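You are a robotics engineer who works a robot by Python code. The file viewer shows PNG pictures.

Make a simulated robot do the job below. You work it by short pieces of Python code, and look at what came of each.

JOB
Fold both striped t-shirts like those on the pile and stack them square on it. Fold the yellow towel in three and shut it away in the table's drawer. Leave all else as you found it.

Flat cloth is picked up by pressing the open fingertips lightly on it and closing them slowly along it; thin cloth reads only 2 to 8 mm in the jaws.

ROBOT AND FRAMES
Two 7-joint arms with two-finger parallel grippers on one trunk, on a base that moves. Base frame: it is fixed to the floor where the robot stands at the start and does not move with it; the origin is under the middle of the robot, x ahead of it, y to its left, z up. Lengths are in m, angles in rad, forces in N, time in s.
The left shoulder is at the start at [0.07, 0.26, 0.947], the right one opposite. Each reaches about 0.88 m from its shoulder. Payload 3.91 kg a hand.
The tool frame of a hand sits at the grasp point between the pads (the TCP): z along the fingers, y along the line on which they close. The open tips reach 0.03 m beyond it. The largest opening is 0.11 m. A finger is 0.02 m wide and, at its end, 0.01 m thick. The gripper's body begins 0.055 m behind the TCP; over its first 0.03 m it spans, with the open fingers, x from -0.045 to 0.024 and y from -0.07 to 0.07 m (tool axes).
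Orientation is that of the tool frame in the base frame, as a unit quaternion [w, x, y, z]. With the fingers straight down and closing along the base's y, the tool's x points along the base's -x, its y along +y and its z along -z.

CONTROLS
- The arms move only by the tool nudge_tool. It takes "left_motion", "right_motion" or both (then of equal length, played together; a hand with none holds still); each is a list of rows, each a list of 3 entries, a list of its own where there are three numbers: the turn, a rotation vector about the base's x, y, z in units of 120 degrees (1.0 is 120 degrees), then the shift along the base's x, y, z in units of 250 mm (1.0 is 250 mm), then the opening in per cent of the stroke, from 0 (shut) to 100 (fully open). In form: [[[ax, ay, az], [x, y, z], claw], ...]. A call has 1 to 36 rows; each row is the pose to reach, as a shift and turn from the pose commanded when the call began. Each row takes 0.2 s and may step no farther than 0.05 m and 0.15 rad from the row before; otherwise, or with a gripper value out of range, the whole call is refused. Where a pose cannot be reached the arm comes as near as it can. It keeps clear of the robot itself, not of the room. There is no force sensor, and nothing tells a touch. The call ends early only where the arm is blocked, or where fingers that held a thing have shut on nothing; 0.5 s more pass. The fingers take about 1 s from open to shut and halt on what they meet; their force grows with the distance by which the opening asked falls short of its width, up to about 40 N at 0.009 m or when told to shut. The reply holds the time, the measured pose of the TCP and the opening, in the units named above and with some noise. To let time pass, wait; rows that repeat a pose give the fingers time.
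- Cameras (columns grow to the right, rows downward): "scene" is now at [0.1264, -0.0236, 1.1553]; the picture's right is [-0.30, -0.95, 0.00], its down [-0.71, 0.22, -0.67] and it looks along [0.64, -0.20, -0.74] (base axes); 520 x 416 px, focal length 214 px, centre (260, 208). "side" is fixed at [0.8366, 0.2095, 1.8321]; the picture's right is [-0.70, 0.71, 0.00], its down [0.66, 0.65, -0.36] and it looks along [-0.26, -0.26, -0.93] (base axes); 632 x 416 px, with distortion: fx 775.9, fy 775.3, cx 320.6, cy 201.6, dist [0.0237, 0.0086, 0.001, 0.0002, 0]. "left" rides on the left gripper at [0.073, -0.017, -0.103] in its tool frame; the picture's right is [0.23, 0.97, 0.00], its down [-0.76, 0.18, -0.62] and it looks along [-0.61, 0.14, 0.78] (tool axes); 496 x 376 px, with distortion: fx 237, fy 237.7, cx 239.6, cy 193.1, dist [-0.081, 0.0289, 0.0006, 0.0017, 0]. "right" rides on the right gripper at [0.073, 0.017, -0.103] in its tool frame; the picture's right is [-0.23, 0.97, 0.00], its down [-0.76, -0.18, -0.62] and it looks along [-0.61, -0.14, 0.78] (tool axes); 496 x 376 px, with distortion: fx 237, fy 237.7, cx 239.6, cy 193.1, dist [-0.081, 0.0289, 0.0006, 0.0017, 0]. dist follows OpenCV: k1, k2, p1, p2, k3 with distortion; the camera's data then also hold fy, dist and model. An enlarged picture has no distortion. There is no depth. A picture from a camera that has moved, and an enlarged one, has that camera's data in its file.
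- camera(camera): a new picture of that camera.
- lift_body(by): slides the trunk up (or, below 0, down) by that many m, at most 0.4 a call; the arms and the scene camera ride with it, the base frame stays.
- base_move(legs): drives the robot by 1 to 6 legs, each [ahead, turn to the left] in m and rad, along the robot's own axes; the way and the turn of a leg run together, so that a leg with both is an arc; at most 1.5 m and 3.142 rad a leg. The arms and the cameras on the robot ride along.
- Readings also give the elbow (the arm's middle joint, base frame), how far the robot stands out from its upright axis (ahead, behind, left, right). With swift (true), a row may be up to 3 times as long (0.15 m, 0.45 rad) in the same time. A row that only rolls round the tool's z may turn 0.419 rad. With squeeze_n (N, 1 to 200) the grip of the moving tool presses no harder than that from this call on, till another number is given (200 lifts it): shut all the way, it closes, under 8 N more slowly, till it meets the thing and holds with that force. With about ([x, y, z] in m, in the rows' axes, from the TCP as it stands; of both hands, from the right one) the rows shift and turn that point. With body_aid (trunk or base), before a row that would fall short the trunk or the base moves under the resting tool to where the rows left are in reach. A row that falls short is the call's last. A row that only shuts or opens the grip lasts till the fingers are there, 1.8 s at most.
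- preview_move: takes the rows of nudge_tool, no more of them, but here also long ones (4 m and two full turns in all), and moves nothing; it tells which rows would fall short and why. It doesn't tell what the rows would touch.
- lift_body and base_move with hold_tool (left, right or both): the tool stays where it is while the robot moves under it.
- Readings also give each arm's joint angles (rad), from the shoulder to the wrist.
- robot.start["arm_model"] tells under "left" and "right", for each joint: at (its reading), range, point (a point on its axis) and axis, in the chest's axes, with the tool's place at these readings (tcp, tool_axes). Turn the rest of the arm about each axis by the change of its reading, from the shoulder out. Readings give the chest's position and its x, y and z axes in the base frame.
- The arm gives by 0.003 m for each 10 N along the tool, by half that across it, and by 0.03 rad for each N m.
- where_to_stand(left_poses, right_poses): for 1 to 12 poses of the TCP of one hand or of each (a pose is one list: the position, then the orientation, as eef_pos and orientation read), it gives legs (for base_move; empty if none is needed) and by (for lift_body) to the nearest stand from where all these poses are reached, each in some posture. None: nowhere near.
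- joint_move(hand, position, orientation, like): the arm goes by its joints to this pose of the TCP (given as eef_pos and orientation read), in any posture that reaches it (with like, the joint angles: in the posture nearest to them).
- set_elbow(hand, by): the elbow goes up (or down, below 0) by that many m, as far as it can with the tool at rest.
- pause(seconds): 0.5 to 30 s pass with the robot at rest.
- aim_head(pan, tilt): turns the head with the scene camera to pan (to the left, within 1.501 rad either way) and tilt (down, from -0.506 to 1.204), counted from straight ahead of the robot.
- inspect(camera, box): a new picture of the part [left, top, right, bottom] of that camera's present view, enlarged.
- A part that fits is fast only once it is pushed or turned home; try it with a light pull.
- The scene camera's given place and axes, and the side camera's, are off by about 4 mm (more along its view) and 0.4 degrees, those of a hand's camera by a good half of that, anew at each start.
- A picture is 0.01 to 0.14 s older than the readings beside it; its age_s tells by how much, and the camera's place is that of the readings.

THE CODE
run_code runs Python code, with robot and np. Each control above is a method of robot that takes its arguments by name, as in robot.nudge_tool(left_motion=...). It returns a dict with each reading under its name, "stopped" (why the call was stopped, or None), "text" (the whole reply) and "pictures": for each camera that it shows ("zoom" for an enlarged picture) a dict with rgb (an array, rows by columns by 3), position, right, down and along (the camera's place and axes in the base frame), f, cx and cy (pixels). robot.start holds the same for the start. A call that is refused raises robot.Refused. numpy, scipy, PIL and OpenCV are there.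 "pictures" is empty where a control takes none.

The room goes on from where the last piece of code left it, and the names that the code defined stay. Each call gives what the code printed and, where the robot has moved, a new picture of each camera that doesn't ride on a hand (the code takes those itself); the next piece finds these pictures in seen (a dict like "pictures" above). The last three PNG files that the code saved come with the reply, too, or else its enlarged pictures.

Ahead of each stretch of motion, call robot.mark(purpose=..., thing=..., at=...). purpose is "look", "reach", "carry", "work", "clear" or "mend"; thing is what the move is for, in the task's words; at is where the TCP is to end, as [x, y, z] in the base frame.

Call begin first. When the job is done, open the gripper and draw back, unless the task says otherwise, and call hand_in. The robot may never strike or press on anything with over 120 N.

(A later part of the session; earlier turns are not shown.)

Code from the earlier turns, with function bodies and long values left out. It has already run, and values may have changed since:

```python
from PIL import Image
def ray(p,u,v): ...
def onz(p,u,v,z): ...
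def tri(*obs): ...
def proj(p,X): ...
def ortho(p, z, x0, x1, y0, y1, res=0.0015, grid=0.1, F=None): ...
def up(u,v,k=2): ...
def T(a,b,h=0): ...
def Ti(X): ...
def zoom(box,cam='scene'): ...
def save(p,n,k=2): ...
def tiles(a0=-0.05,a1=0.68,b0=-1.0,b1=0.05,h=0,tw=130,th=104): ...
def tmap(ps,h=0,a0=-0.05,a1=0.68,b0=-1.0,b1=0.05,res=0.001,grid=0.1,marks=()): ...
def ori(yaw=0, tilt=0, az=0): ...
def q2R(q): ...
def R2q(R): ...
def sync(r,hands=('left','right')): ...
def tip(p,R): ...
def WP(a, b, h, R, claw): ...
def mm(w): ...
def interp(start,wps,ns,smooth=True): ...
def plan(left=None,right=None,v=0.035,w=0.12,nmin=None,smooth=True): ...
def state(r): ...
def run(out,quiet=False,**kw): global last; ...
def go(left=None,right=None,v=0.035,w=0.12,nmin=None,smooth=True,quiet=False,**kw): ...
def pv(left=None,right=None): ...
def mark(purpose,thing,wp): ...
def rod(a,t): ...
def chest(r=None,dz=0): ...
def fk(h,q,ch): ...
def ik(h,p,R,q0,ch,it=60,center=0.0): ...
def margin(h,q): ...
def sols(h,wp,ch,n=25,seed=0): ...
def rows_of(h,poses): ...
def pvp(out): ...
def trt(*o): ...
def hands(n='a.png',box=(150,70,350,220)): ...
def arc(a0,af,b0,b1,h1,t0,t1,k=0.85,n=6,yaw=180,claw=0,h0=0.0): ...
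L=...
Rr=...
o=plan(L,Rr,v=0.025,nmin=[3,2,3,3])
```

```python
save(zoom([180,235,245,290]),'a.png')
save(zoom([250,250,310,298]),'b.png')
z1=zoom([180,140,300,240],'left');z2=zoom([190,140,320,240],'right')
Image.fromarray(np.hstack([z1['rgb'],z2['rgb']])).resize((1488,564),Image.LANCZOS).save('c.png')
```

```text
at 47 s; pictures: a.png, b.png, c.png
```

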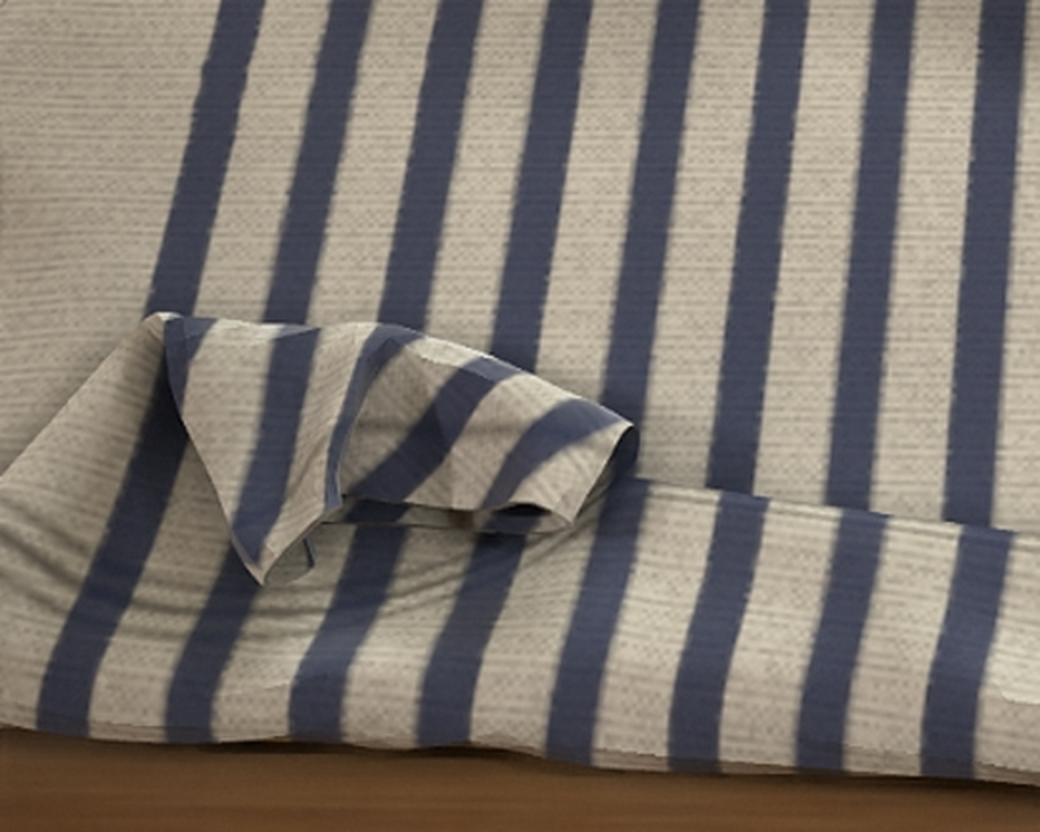

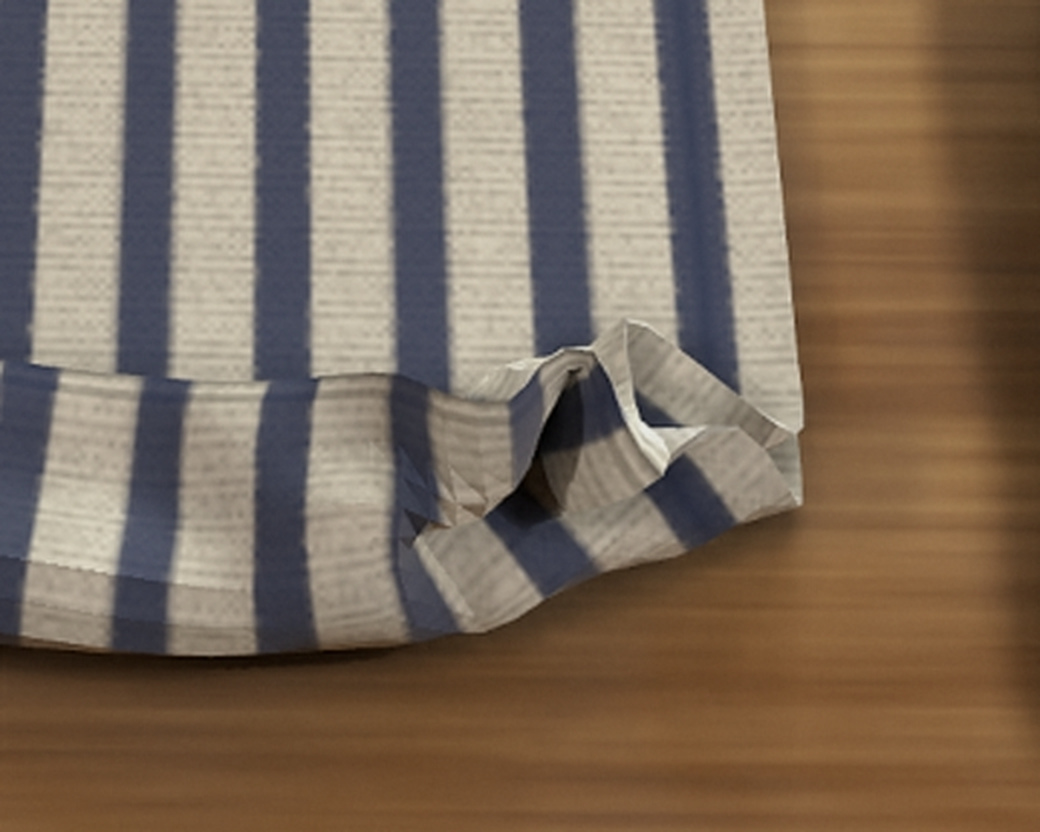

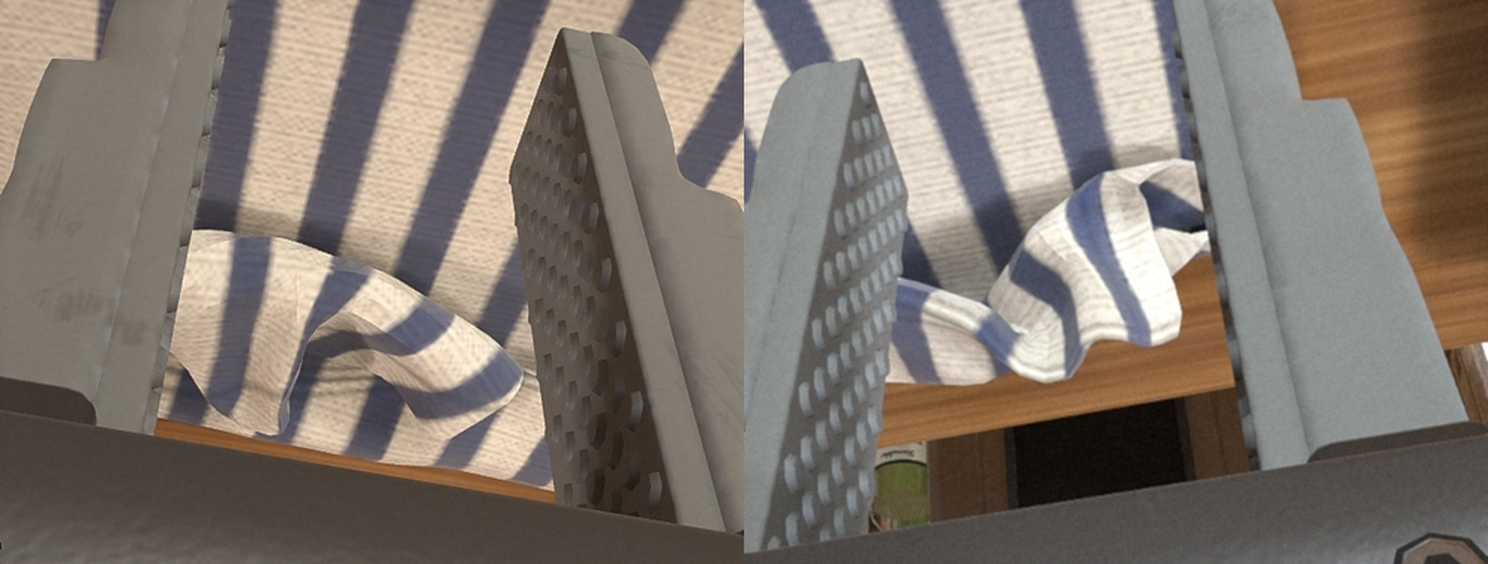

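```python
a1=zoom([180,235,245,290]);a2=zoom([0,0,180,140],'side');a3=zoom([250,250,310,298])
print('tip',trt((a1,*up(262,582)),(a2,*up(342,123,1.5))))
print('under',trt((a1,*up(570,523)),(a2,*up(195,76,1.5))))
print('bend',trt((a1,*up(160,315)),(a2,*up(320,303,1.5))))
print('tipL',trt((a1,*up(262,582)),(z1,*up(240,430,1.5))))
print('hem corner',trt((a3,*up(665,470)),(z2,*up(1178-744,335,1.5))))
print('hem dip',trt((a3,*up(450,525)),(z2,*up(1050-744,380,1.5))))
```

```text
tip (array([ 0.0895, -0.3419,  0.0193]), array([0.7, 0.7]))
under (array([ 0.1026, -0.3972,  0.0172]), array([0.4, 0.4]))
bend (array([ 0.1464, -0.307 ,  0.0137]), array([1., 1.]))
tipL (array([ 0.0884, -0.3454,  0.0214]), array([3.1, 3.1]))
hem corner (array([ 0.0779, -0.6037,  0.0259]), array([0.8, 0.8]))
hem dip (array([ 0.0684, -0.5711,  0.0253]), array([2.9, 2.9]))
at 47 s; pictures: 124_zoom.png, 125_zoom.png, 126_zoom.png
```

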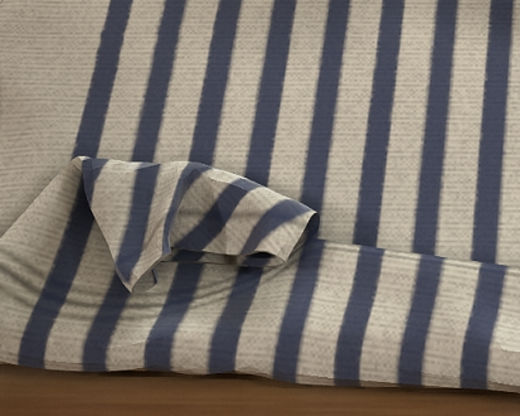

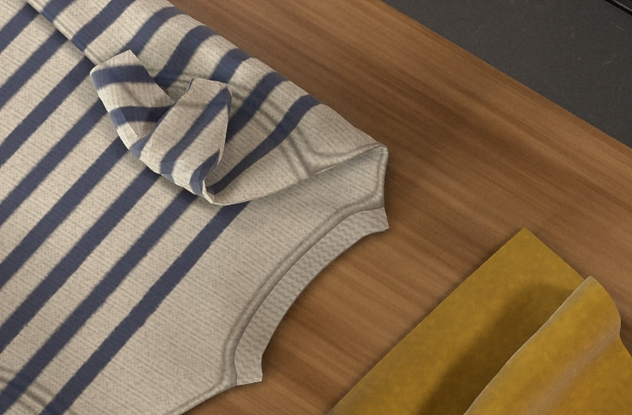

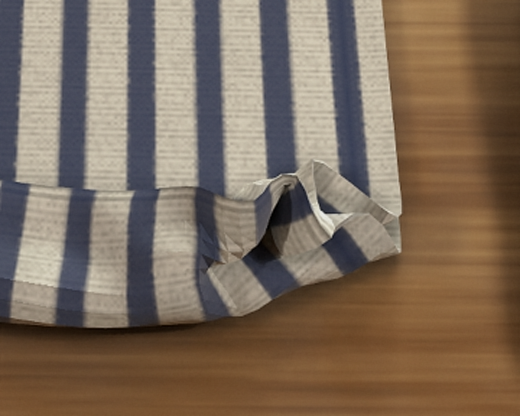

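```python
L=[WP(0.10,-0.365,0.07,ori(180,0),mm(40)),WP(0.066,-0.365,0.035,ori(180,3),mm(40)),WP(0.068,-0.365,0.011,ori(180,3),mm(40)),WP(0.13,-0.365,0.008,ori(180,3),mm(40)),WP(0.205,-0.362,0.008,ori(180,3),mm(40)),WP(0.25,-0.355,0.06,ori(205,0),mm(30))]
Rr=[WP(0.075,-0.592,0.07,ori(180,0),mm(24)),WP(0.043,-0.592,0.04,ori(180,3),mm(24)),WP(0.045,-0.592,0.015,ori(180,3),mm(24)),WP(0.09,-0.594,0.012,ori(180,3),mm(24)),WP(0.14,-0.598,0.007,ori(180,3),mm(24)),WP(0.19,-0.60,0.06,ori(155,0),mm(24))]
o=plan(L,Rr,v=[0.04,0.03,0.015,0.015,0.018,0.03])
if pvp(o):
    mark('mend','curled sleeve tip and hem corner',L[-2])
    r=run(o)
    tmap(tiles(-0.05,0.45,-0.7,-0.15),0,-0.05,0.45,-0.7,-0.15,0.0006,0.05).save('b.png')
    save(zoom([0,0,180,140],'side'),'c.png',1.5)
```

```text
l tip [ 0.2498 -0.3549  0.0604] err [-0.1  0.1  0.4] ang 0.004 grip 0.0296 q [ 1.76  0.32 -2.05  1.61 -1.15  0.16  0.14]
r tip [ 0.1895 -0.5999  0.0605] err [-0.4  0.2  0.5] ang 0.004 grip 0.0231 q [ 1.75  0.15 -1.98  1.76 -1.17  0.1   0.46]
t 52.2 chest z 1.217 stopped None
at 52 s; pictures: scene, side, b.png, c.png
```

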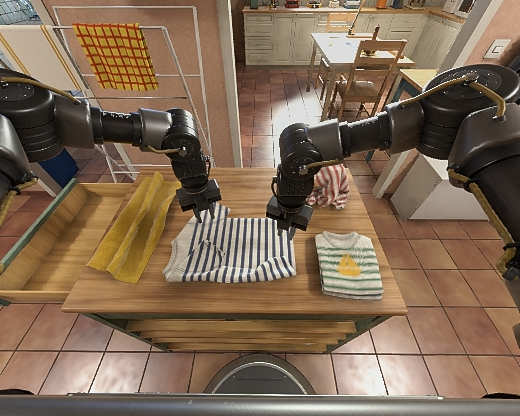

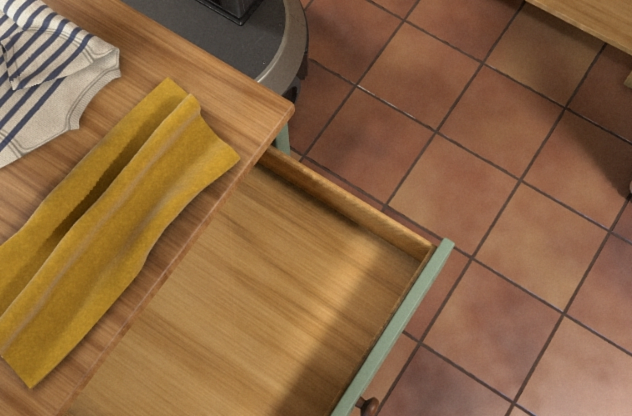

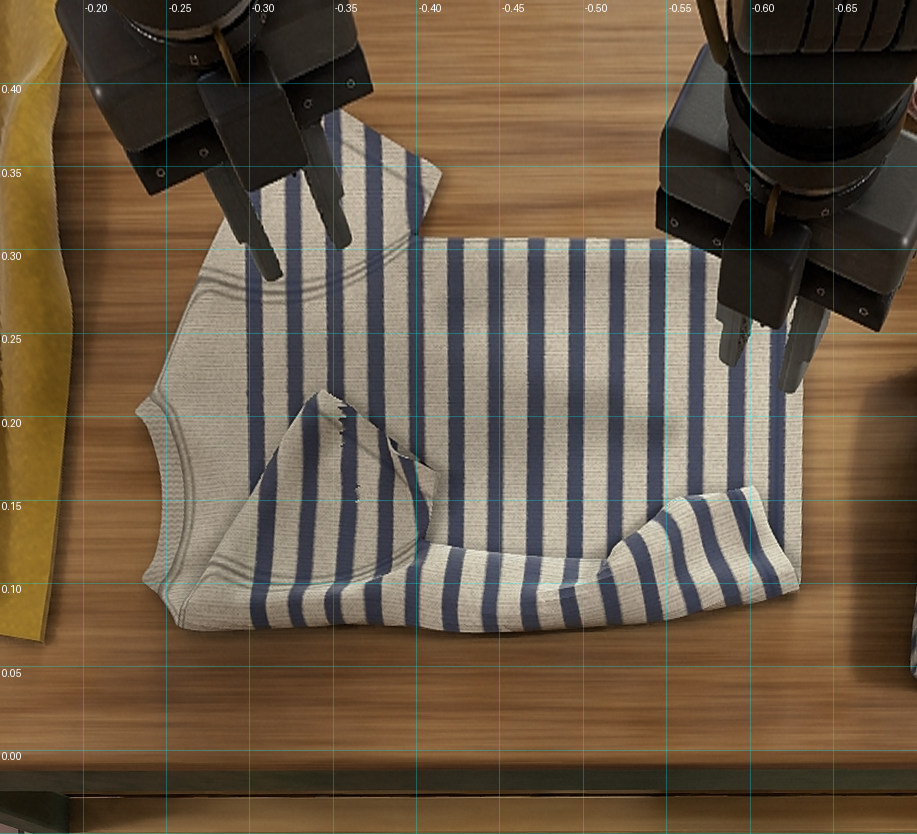

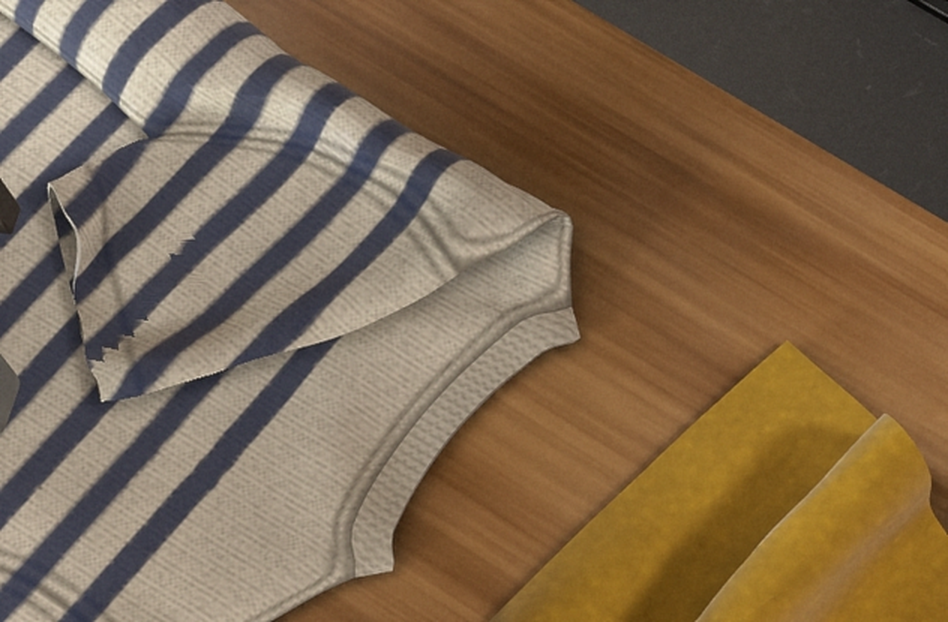

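```python
OL=ori(270,0);OR=ori(90,0)
L=[WP(0.365,-0.345,0.04,OL,mm(24)),WP(0.368,-0.345,-0.005,OL,mm(24))]
Rr=[WP(0.287,-0.612,0.04,OR,mm(24)),WP(0.289,-0.612,-0.0055,OR,mm(24))]
o=plan(L,Rr,v=[0.035,0.012])
if pvp(o):
    mark('reach','far sleeve and hem corner of the flat striped t-shirt',L[-1])
    r=run(o)
    zs0=hands('a.png')
```

```text
l tip [ 0.3673 -0.3455 -0.0022] err [-0.7 -0.4  2.8] ang 0.006 grip 0.0235 q [ 1.52  0.05 -2.08  0.67 -1.2   0.36  0.69]
r tip [ 0.2885 -0.6118 -0.003 ] err [-0.5  0.1  2.5] ang 0.003 grip 0.0231 q [ 1.58  0.07 -2.02  1.2  -1.15  0.17  1.17]
t 55.5 chest z 1.215 stopped None
at 55 s; pictures: scene, side, a.png
```

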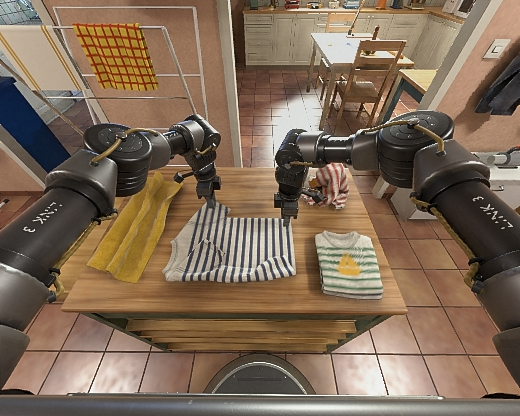

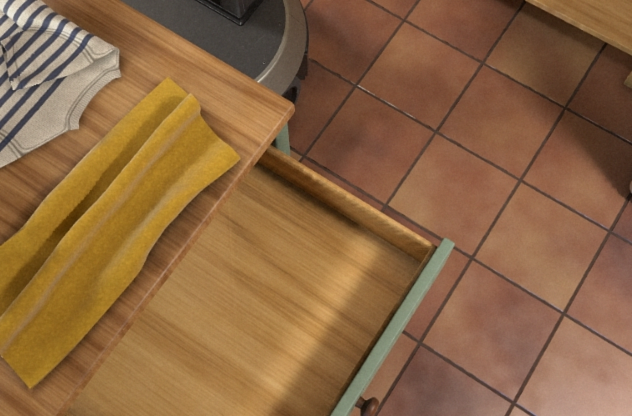

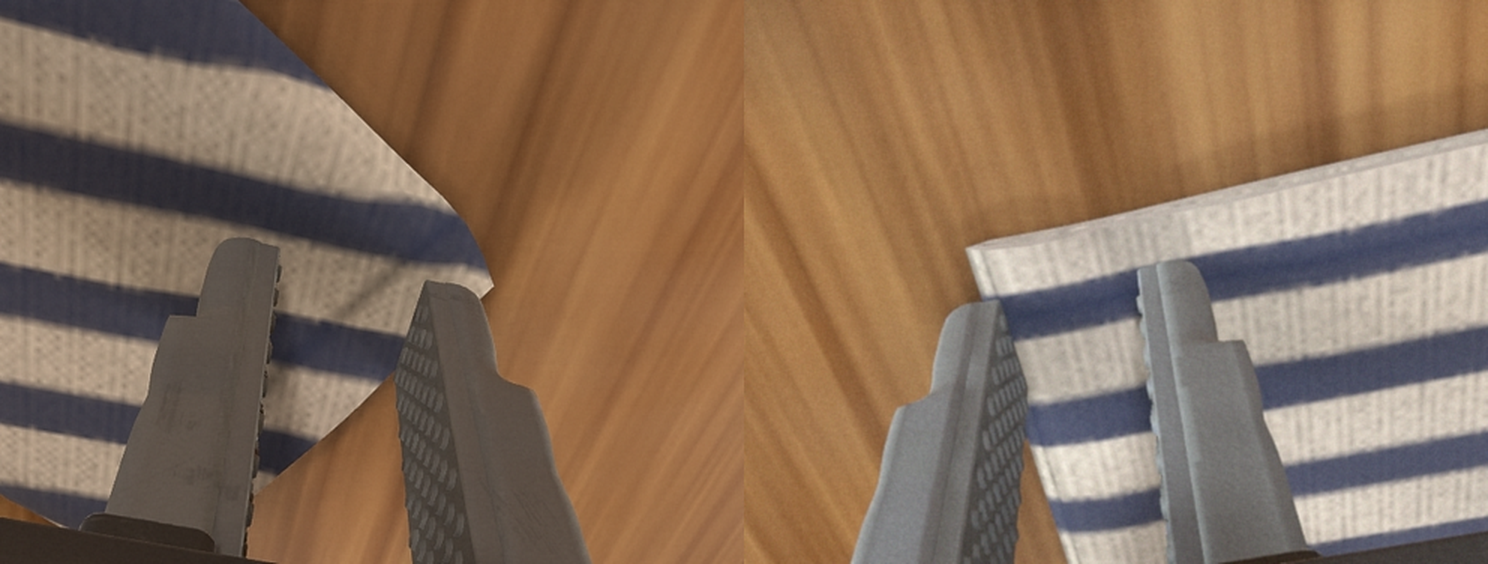

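```python
L=[WP(0.359,-0.345,-0.0045,OL,0)]*2;Rr=[WP(0.280,-0.612,-0.005,OR,0)]*2
r=go(L,Rr,nmin=[6,2],smooth=False)
zs0=hands('a.png')
```

```text
l tip [ 0.3593 -0.3452 -0.0023] err [ 0.1 -0.1  2.2] ang 0.008 grip 0.0000 q [ 1.53  0.1  -2.02  0.79 -1.2   0.28  0.74]
r tip [ 0.2809 -0.612  -0.0028] err [ 0.8 -0.1  2.2] ang 0.004 grip 0.0017 q [ 1.58  0.09 -2.    1.26 -1.16  0.14  1.2 ]
t 57.1 chest z 1.215 stopped None
at 57 s; pictures: scene, side, a.png
```

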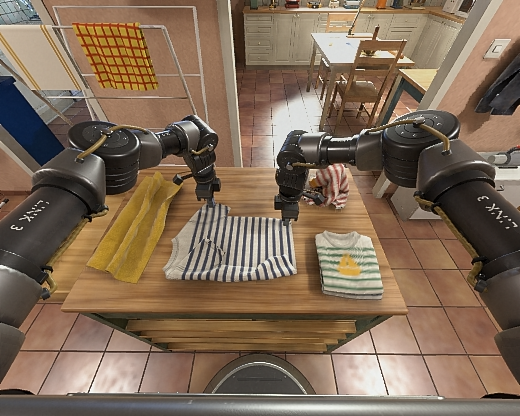

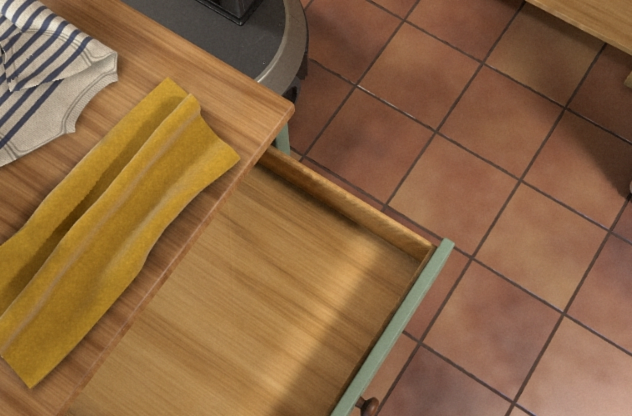

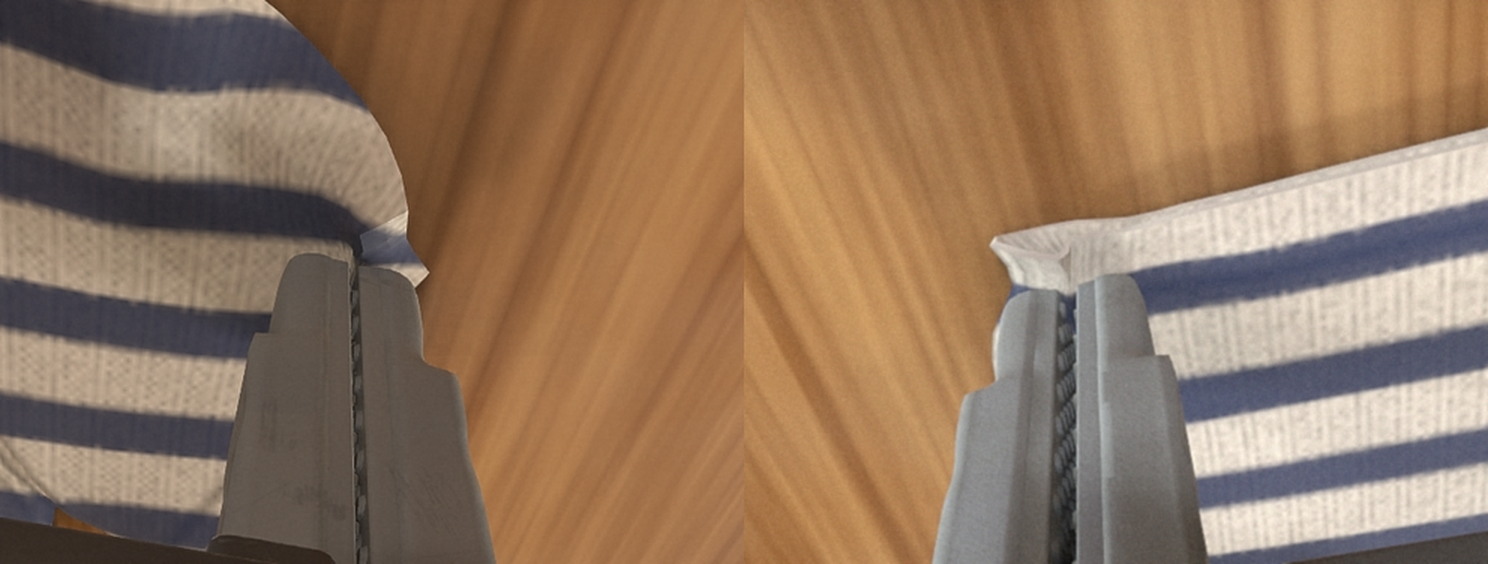

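```python
L=[WP(0.357,-0.345,0.02,OL,0)];Rr=[WP(0.276,-0.612,0.015,OR,0)]
mark('work','fold the far side of the flat striped t-shirt',L[-1])
r=go(L,Rr,v=0.01)
zs0=hands('a.png',(110,40,390,250))
tmap(tiles(-0.05,0.45,-0.7,-0.15),0,-0.05,0.45,-0.7,-0.15,0.0006,0.05).save('b.png')
```

```text
l tip [ 0.3572 -0.345   0.0203] err [0.1 0.  0.3] ang 0.006 grip 0.0000 q [ 1.57  0.13 -2.    0.85 -1.24  0.27  0.76]
r tip [ 0.2762 -0.612   0.0148] err [ 0.2 -0.1 -0.2] ang 0.003 grip 0.0017 q [ 1.61  0.11 -1.98  1.31 -1.18  0.14  1.23]
t 58.7 chest z 1.215 stopped None
at 59 s; pictures: scene, side, a.png, b.png
```

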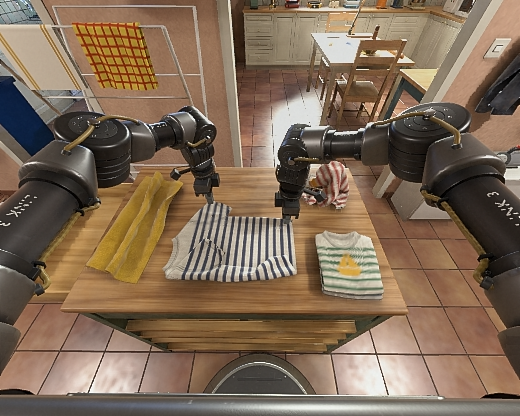

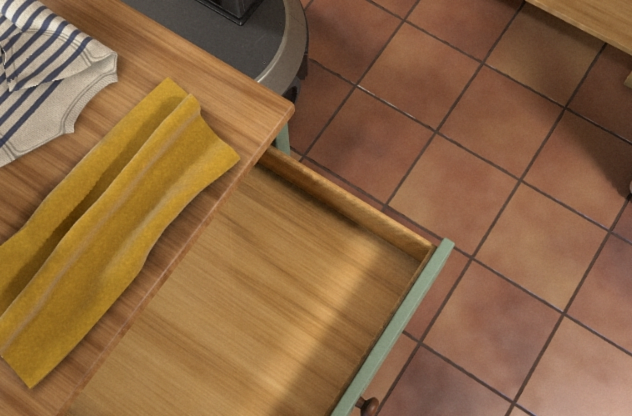

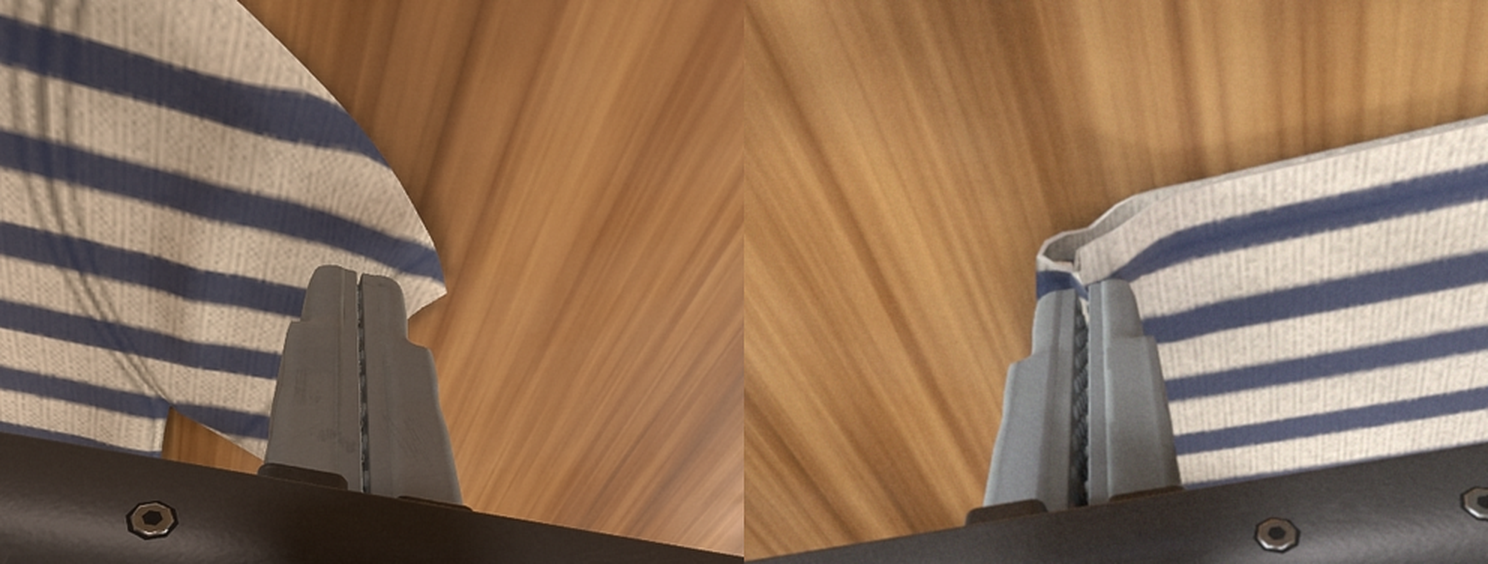

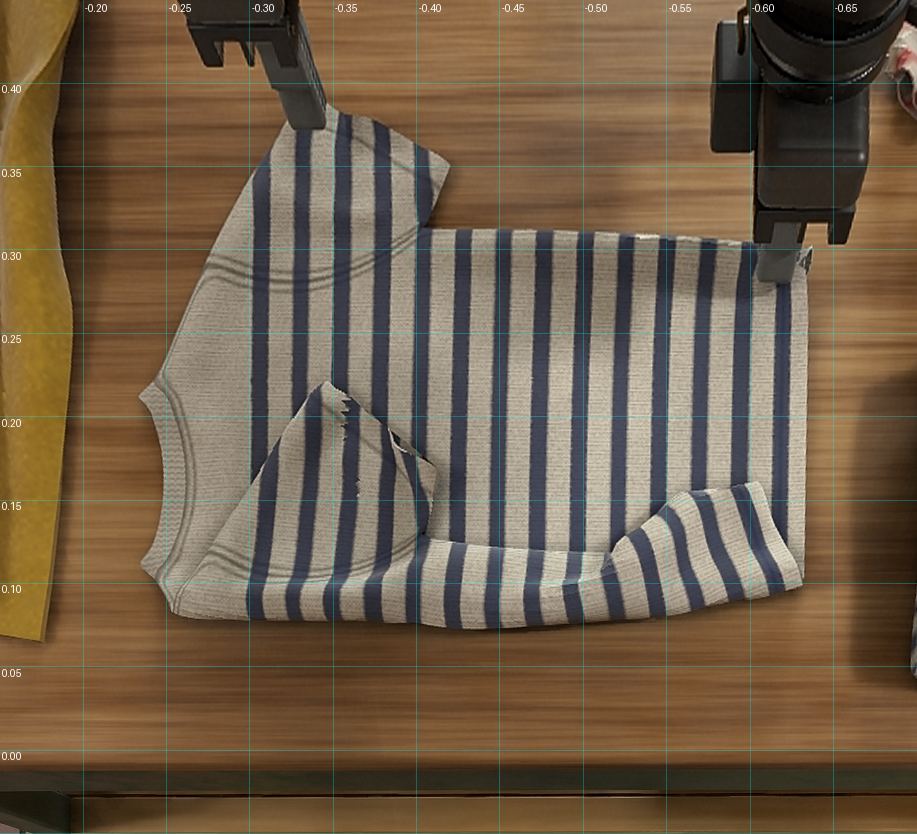

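```python
L=[WP(0.353,-0.352,0.014,OL,mm(36)),WP(0.353,-0.352,-0.0045,OL,mm(36))]
mark('mend','far sleeve of the flat striped t-shirt',L[-1])
r=go(L,None,nmin=[3,3])
L=[WP(0.338,-0.352,-0.0042,OL,0)]*2
r=go(L,None,nmin=[9,2],smooth=False)
zs0=hands('a.png')
```

```text
l tip [ 0.3528 -0.352  -0.0023] err [-0.3  0.   2.2] ang 0.005 grip 0.0360 q [ 1.53  0.11 -2.    0.83 -1.22  0.25  0.77]
r tip [ 0.2756 -0.612   0.0149] err [-0.4 -0.1 -0.1] ang 0.003 grip 0.0017 q [ 1.61  0.11 -1.98  1.31 -1.18  0.14  1.23]
t 60.3 chest z 1.215 stopped None
l tip [ 0.3384 -0.3522 -0.0023] err [ 0.4 -0.2  1.9] ang 0.003 grip 0.0031 q [ 1.53  0.16 -1.96  0.96 -1.23  0.19  0.83]
r tip [ 0.2758 -0.6121  0.0149] err [-0.3 -0.2 -0.1] ang 0.003 grip 0.0017 q [ 1.61  0.11 -1.98  1.31 -1.18  0.14  1.23]
t 62.6 chest z 1.215 stopped None
at 63 s; pictures: scene, side, a.png
```

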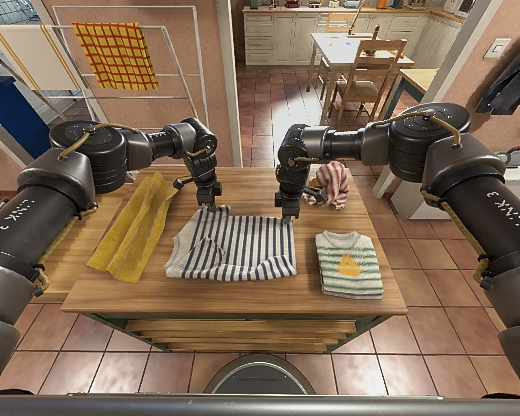

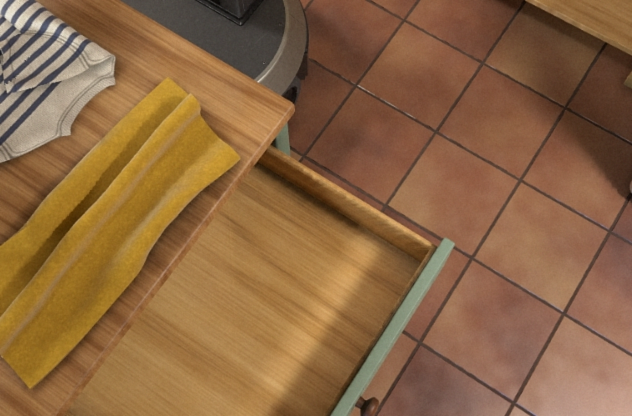

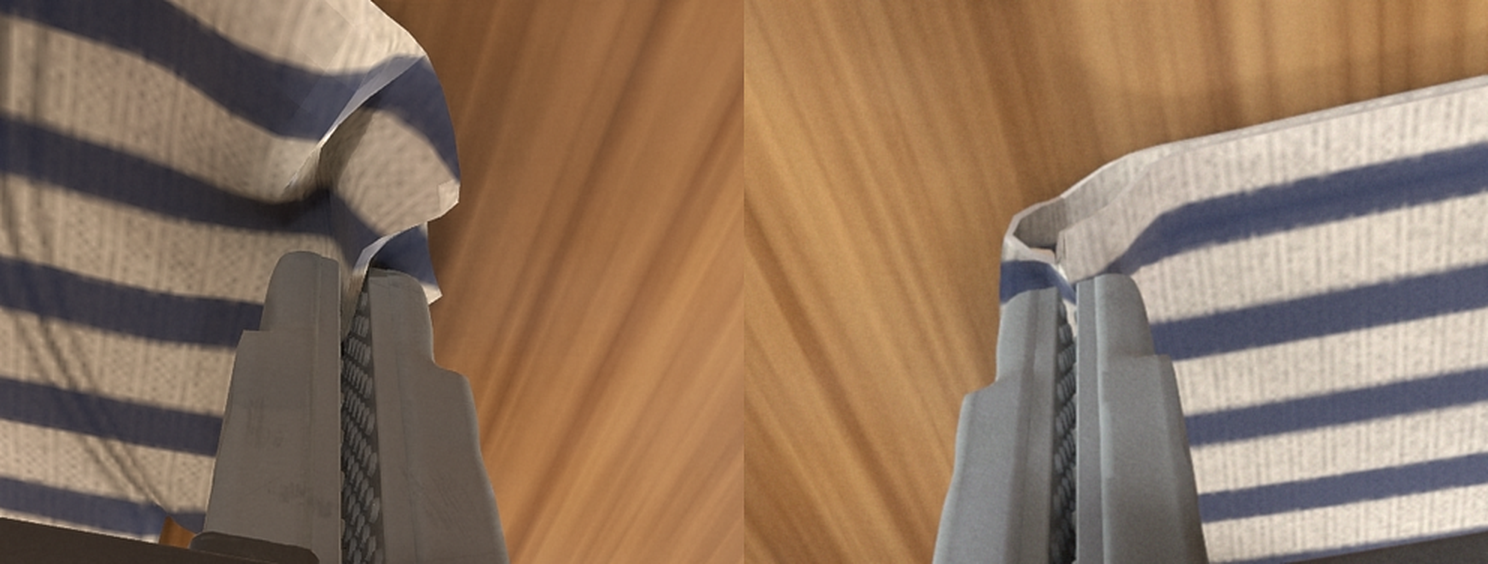

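```python
L=[WP(0.322,-0.352,0.04,ori(270,5),0),WP(0.29,-0.352,0.066,ori(270,14),0),WP(0.245,-0.352,0.074,ori(270,24),0),WP(0.202,-0.352,0.052,ori(270,33),0),WP(0.183,-0.352,0.02,ori(270,38),0)]
Rr=[WP(0.272,-0.612,0.02,ori(90,5),0),WP(0.26,-0.612,0.028,ori(90,14),0),WP(0.245,-0.612,0.03,ori(90,24),0),WP(0.233,-0.612,0.024,ori(90,33),0),WP(0.226,-0.612,0.016,ori(90,38),0)]
o=plan(L,Rr,v=0.022)
if pvp(o):
    mark('work','fold the far side of the flat striped t-shirt',L[-1])
    r=run(o)
    zs0=hands('a.png',(80,20,420,280))
    tmap(tiles(-0.05,0.45,-0.7,-0.15),0,-0.05,0.45,-0.7,-0.15,0.0006,0.05).save('b.png')
```

```text
STOPPED time: 64.7
left_eef_pos: [0.7777, -0.509, 0.9274]
left_orientation: [0.123, 0.628, 0.754, 0.148]
left_grip_width: 0.0031
left_joint angles: [1.707, 0.435, -1.923, 1.958, -1.22, -0.38, 1.489]
left_elbow: [0.62, -0.315, 1.253]
right_eef_pos: [0.8199, -0.7655, 0.8829]
right_orientation: [-0.149, 0.754, -0.628, 0.122]
right_grip_width: 0.0
right_joint angles: [1.648, 0.175, -2.002, 1.822, -1.173, -0.414, 1.639]
right_elbow: [0.775, -0.989, 1.232]
left joints allow a turn about the tool's z of: [4.538, -1.571]
right joints allow a turn about the tool's z of: [1.396, -4.712]
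trunk travel left (down, up): [-0.726, 0.214]
robot x, y, heading: [0.2784, -0.7796, 0.195]
stands out: [0.57, 0.28, 0.46, 0.37]
chest position: [0.2783, -0.7812, 1.2157]
chest axes: [[0.9816, 0.1907, 0.0006], [-0.1907, 0.9816, 0.0001], [-0.0005, -0.0002, 1.0]]
head pan, tilt: [0.002, 0.852]
stopped in row 9 (right hand): the held thing left the tool; the commanded pose is now the measured one
l tip [ 0.2527 -0.3521  0.0746] err [76.8 -0.1 58.8] ang 0.276 grip 0.0031 q [ 1.71  0.44 -1.92  1.96 -1.22 -0.38  1.49]
r tip [ 0.2472 -0.6119  0.0301] err [28.4  0.  18.3] ang 0.276 grip 0.0000 q [ 1.65  0.18 -2.    1.82 -1.17 -0.41  1.64]
t 64.7 chest z 1.216 stopped stopped in row 9 (right hand): the held thing left the tool; the commanded pose is now the measured one
Traceback (most recent call last):
  File "code34", line 7, in <module>
    r=run(o)
  File "code14", line 63, in run
    print('STOPPED',r['text']);print(state(r));sync(r,out.keys());raise RuntimeError('stopped')
                                                                  ^^^^^^^^^^^^^^^^^^^^^^^^^^^^^
RuntimeError: stopped
at 65 s; pictures: scene, side
```

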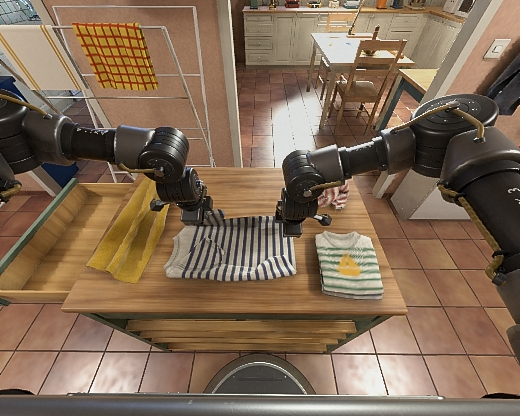

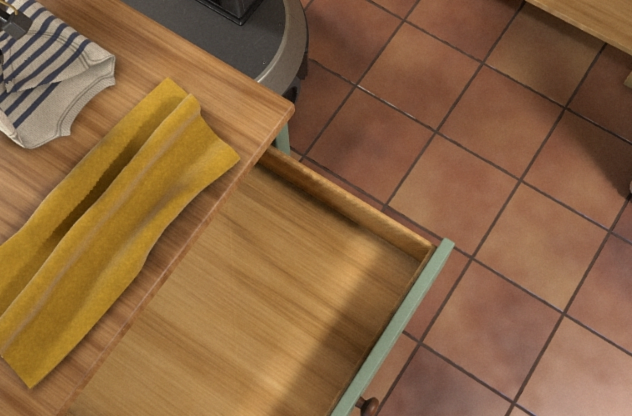

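```python
zs0=hands('a.png',(60,0,440,280))
tmap(tiles(-0.05,0.45,-0.7,-0.15),0,-0.05,0.45,-0.7,-0.15,0.0006,0.05).save('b.png')
save(zoom([0,20,180,160],'side'),'c.png',1.5)
```

```text
at 65 s; pictures: a.png, b.png, c.png
```

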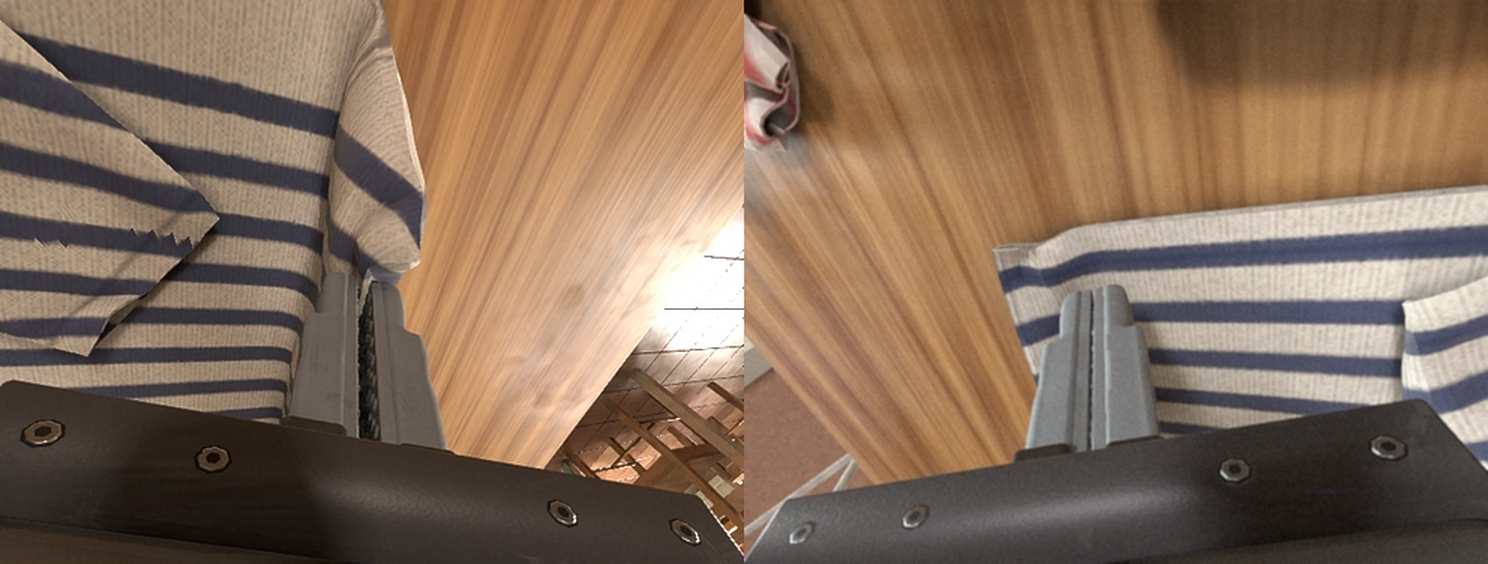

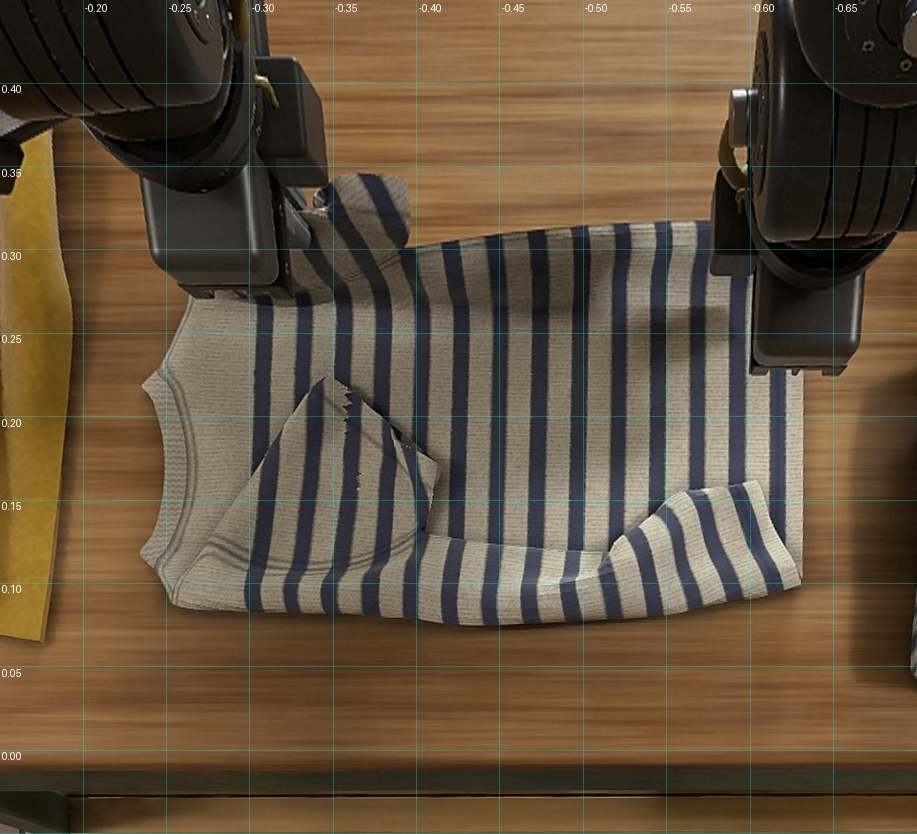

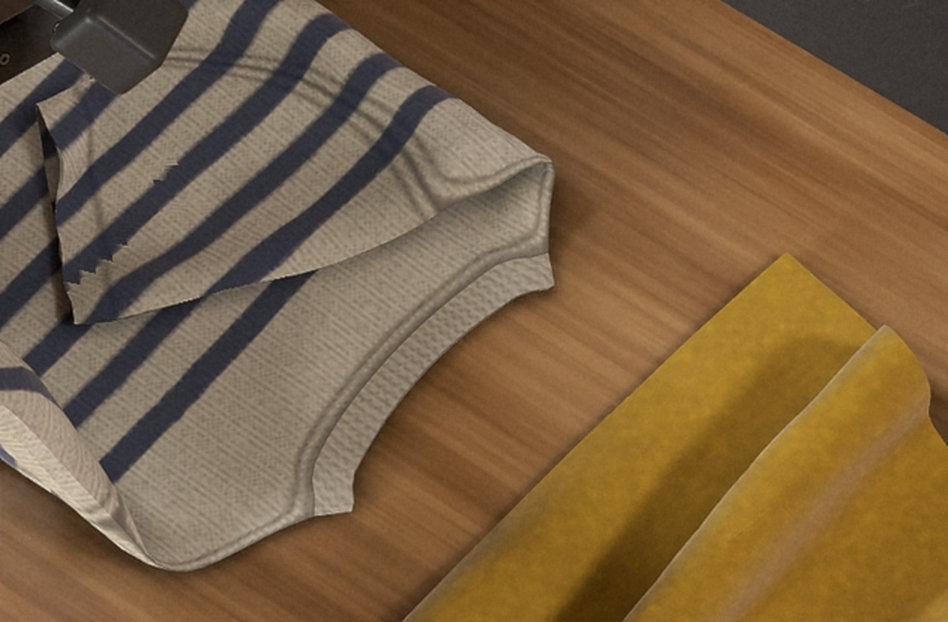

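```python
L=[WP(0.205,-0.352,0.056,ori(270,32),0),WP(0.18,-0.352,0.022,ori(270,38),0)]
Rr=[WP(0.29,-0.605,0.06,ori(120,8),mm(20)),WP(0.31,-0.60,0.06,ori(150,0),mm(36))]
o=plan(L,Rr,v=0.022)
if pvp(o):
    mark('work','fold the far side of the flat striped t-shirt',L[-1])
    r=run(o)
    zs0=hands('a.png',(0,0,496,376))
    tmap(tiles(-0.05,0.45,-0.7,-0.15),0,-0.05,0.45,-0.7,-0.15,0.0006,0.05).save('b.png')
    save(zoom([0,20,180,160],'side'),'c.png',1.5)
```

```text
l tip [ 0.1807 -0.3521  0.0215] err [ 0.7 -0.1 -0.4] ang 0.003 grip 0.0031 q [ 1.66  0.16 -2.32  2.28 -1.32 -0.96  2.22]
r tip [ 0.311  -0.6002  0.0594] err [ 0.9 -0.3 -0.6] ang 0.004 grip 0.0360 q [ 1.75  0.   -2.16  1.18 -1.08  0.38  0.18]
t 67.7 chest z 1.215 stopped None
at 68 s; pictures: scene, side, a.png, b.png, c.png
```

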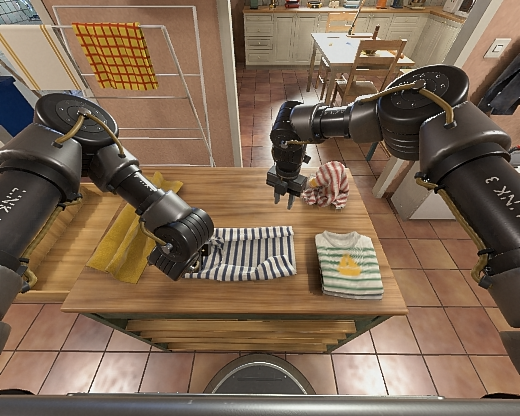

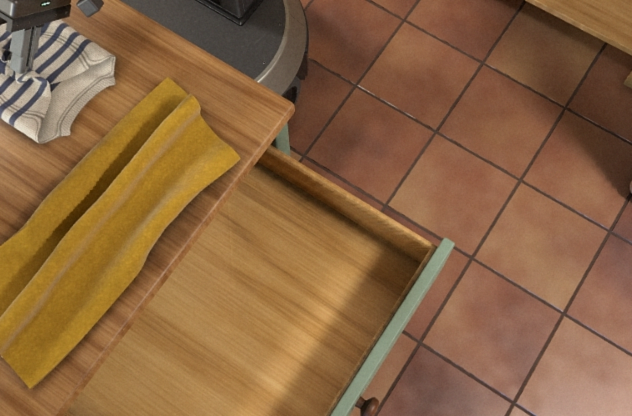

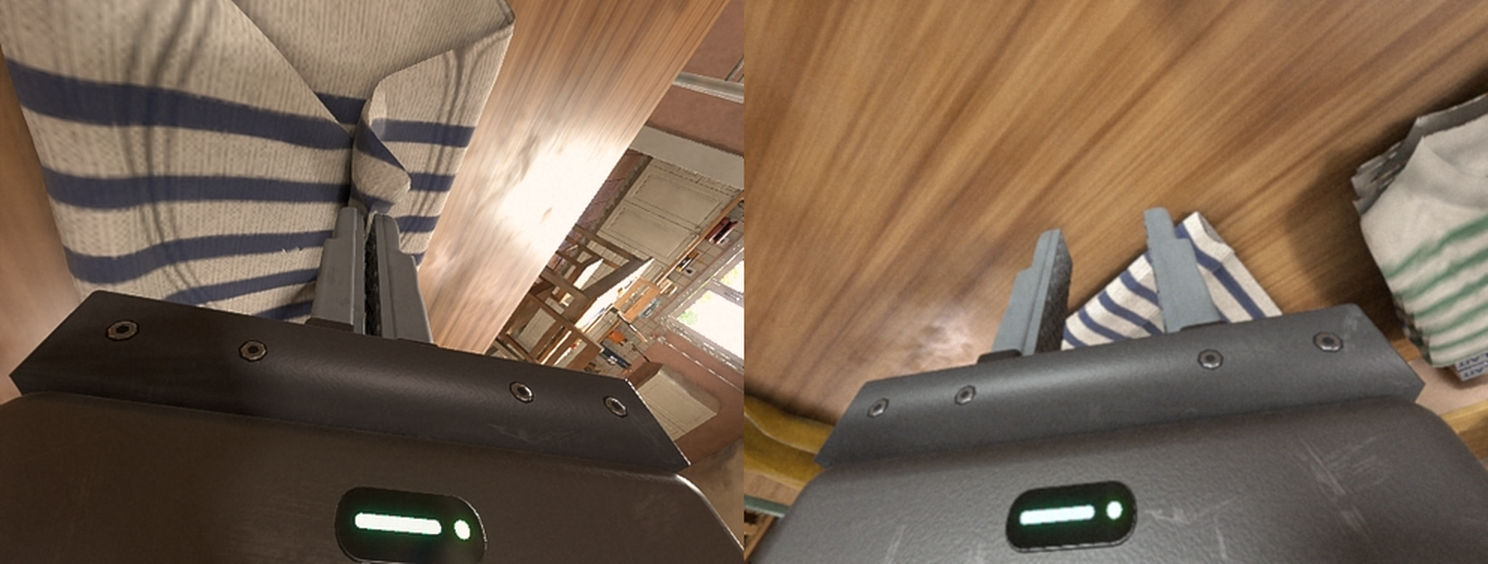

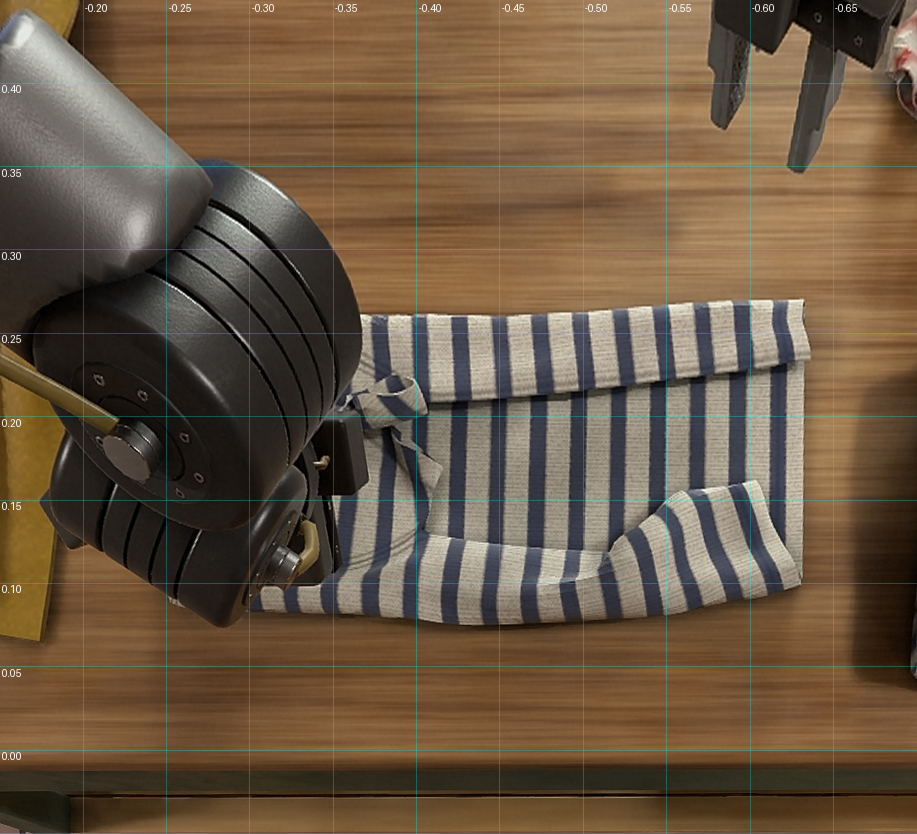

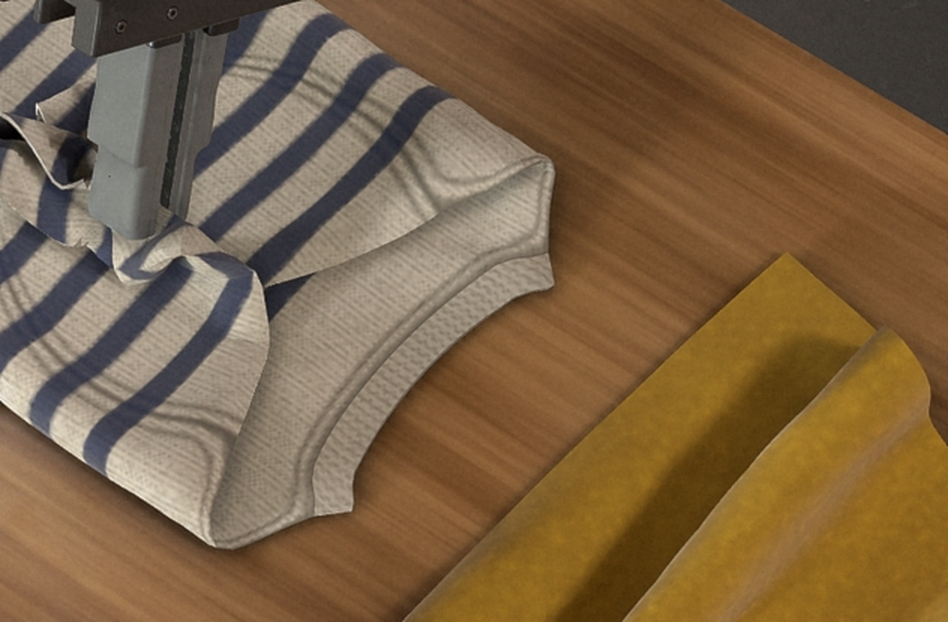

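```python
L=[WP(0.164,-0.352,0.02,ori(270,38),0),WP(0.162,-0.352,0.02,ori(270,36),mm(18)),WP(0.135,-0.352,0.016,ori(270,15),mm(18)),WP(0.115,-0.352,0.03,ori(270,5),mm(18)),WP(0.15,-0.355,0.08,ori(240,0),mm(30))]
o=plan(L,None,v=0.02,nmin=[2,3,2,2,2])
if pvp(o):
    mark('clear','far sleeve of the flat striped t-shirt',L[-1])
    r=run(o)
    tmap(tiles(-0.05,0.45,-0.7,-0.15),0,-0.05,0.45,-0.7,-0.15,0.0006,0.05).save('b.png')
    a2=zoom([0,0,180,160],'side');save(a2,'c.png',1.5)
    a1=zoom([60,0,440,280],'left');save(a1,'a.png',1.5)
```

```text
l tip [ 0.1507 -0.3543  0.0801] err [0.7 0.7 0.1] ang 0.003 grip 0.0296 q [ 1.86  0.39 -2.07  2.07 -1.1   0.06  1.09]
r tip [ 0.3109 -0.5995  0.0596] err [ 0.8  0.4 -0.4] ang 0.004 grip 0.0360 q [ 1.75  0.   -2.16  1.18 -1.08  0.38  0.18]
t 71.5 chest z 1.215 stopped None
at 72 s; pictures: scene, side, b.png, c.png, a.png
```

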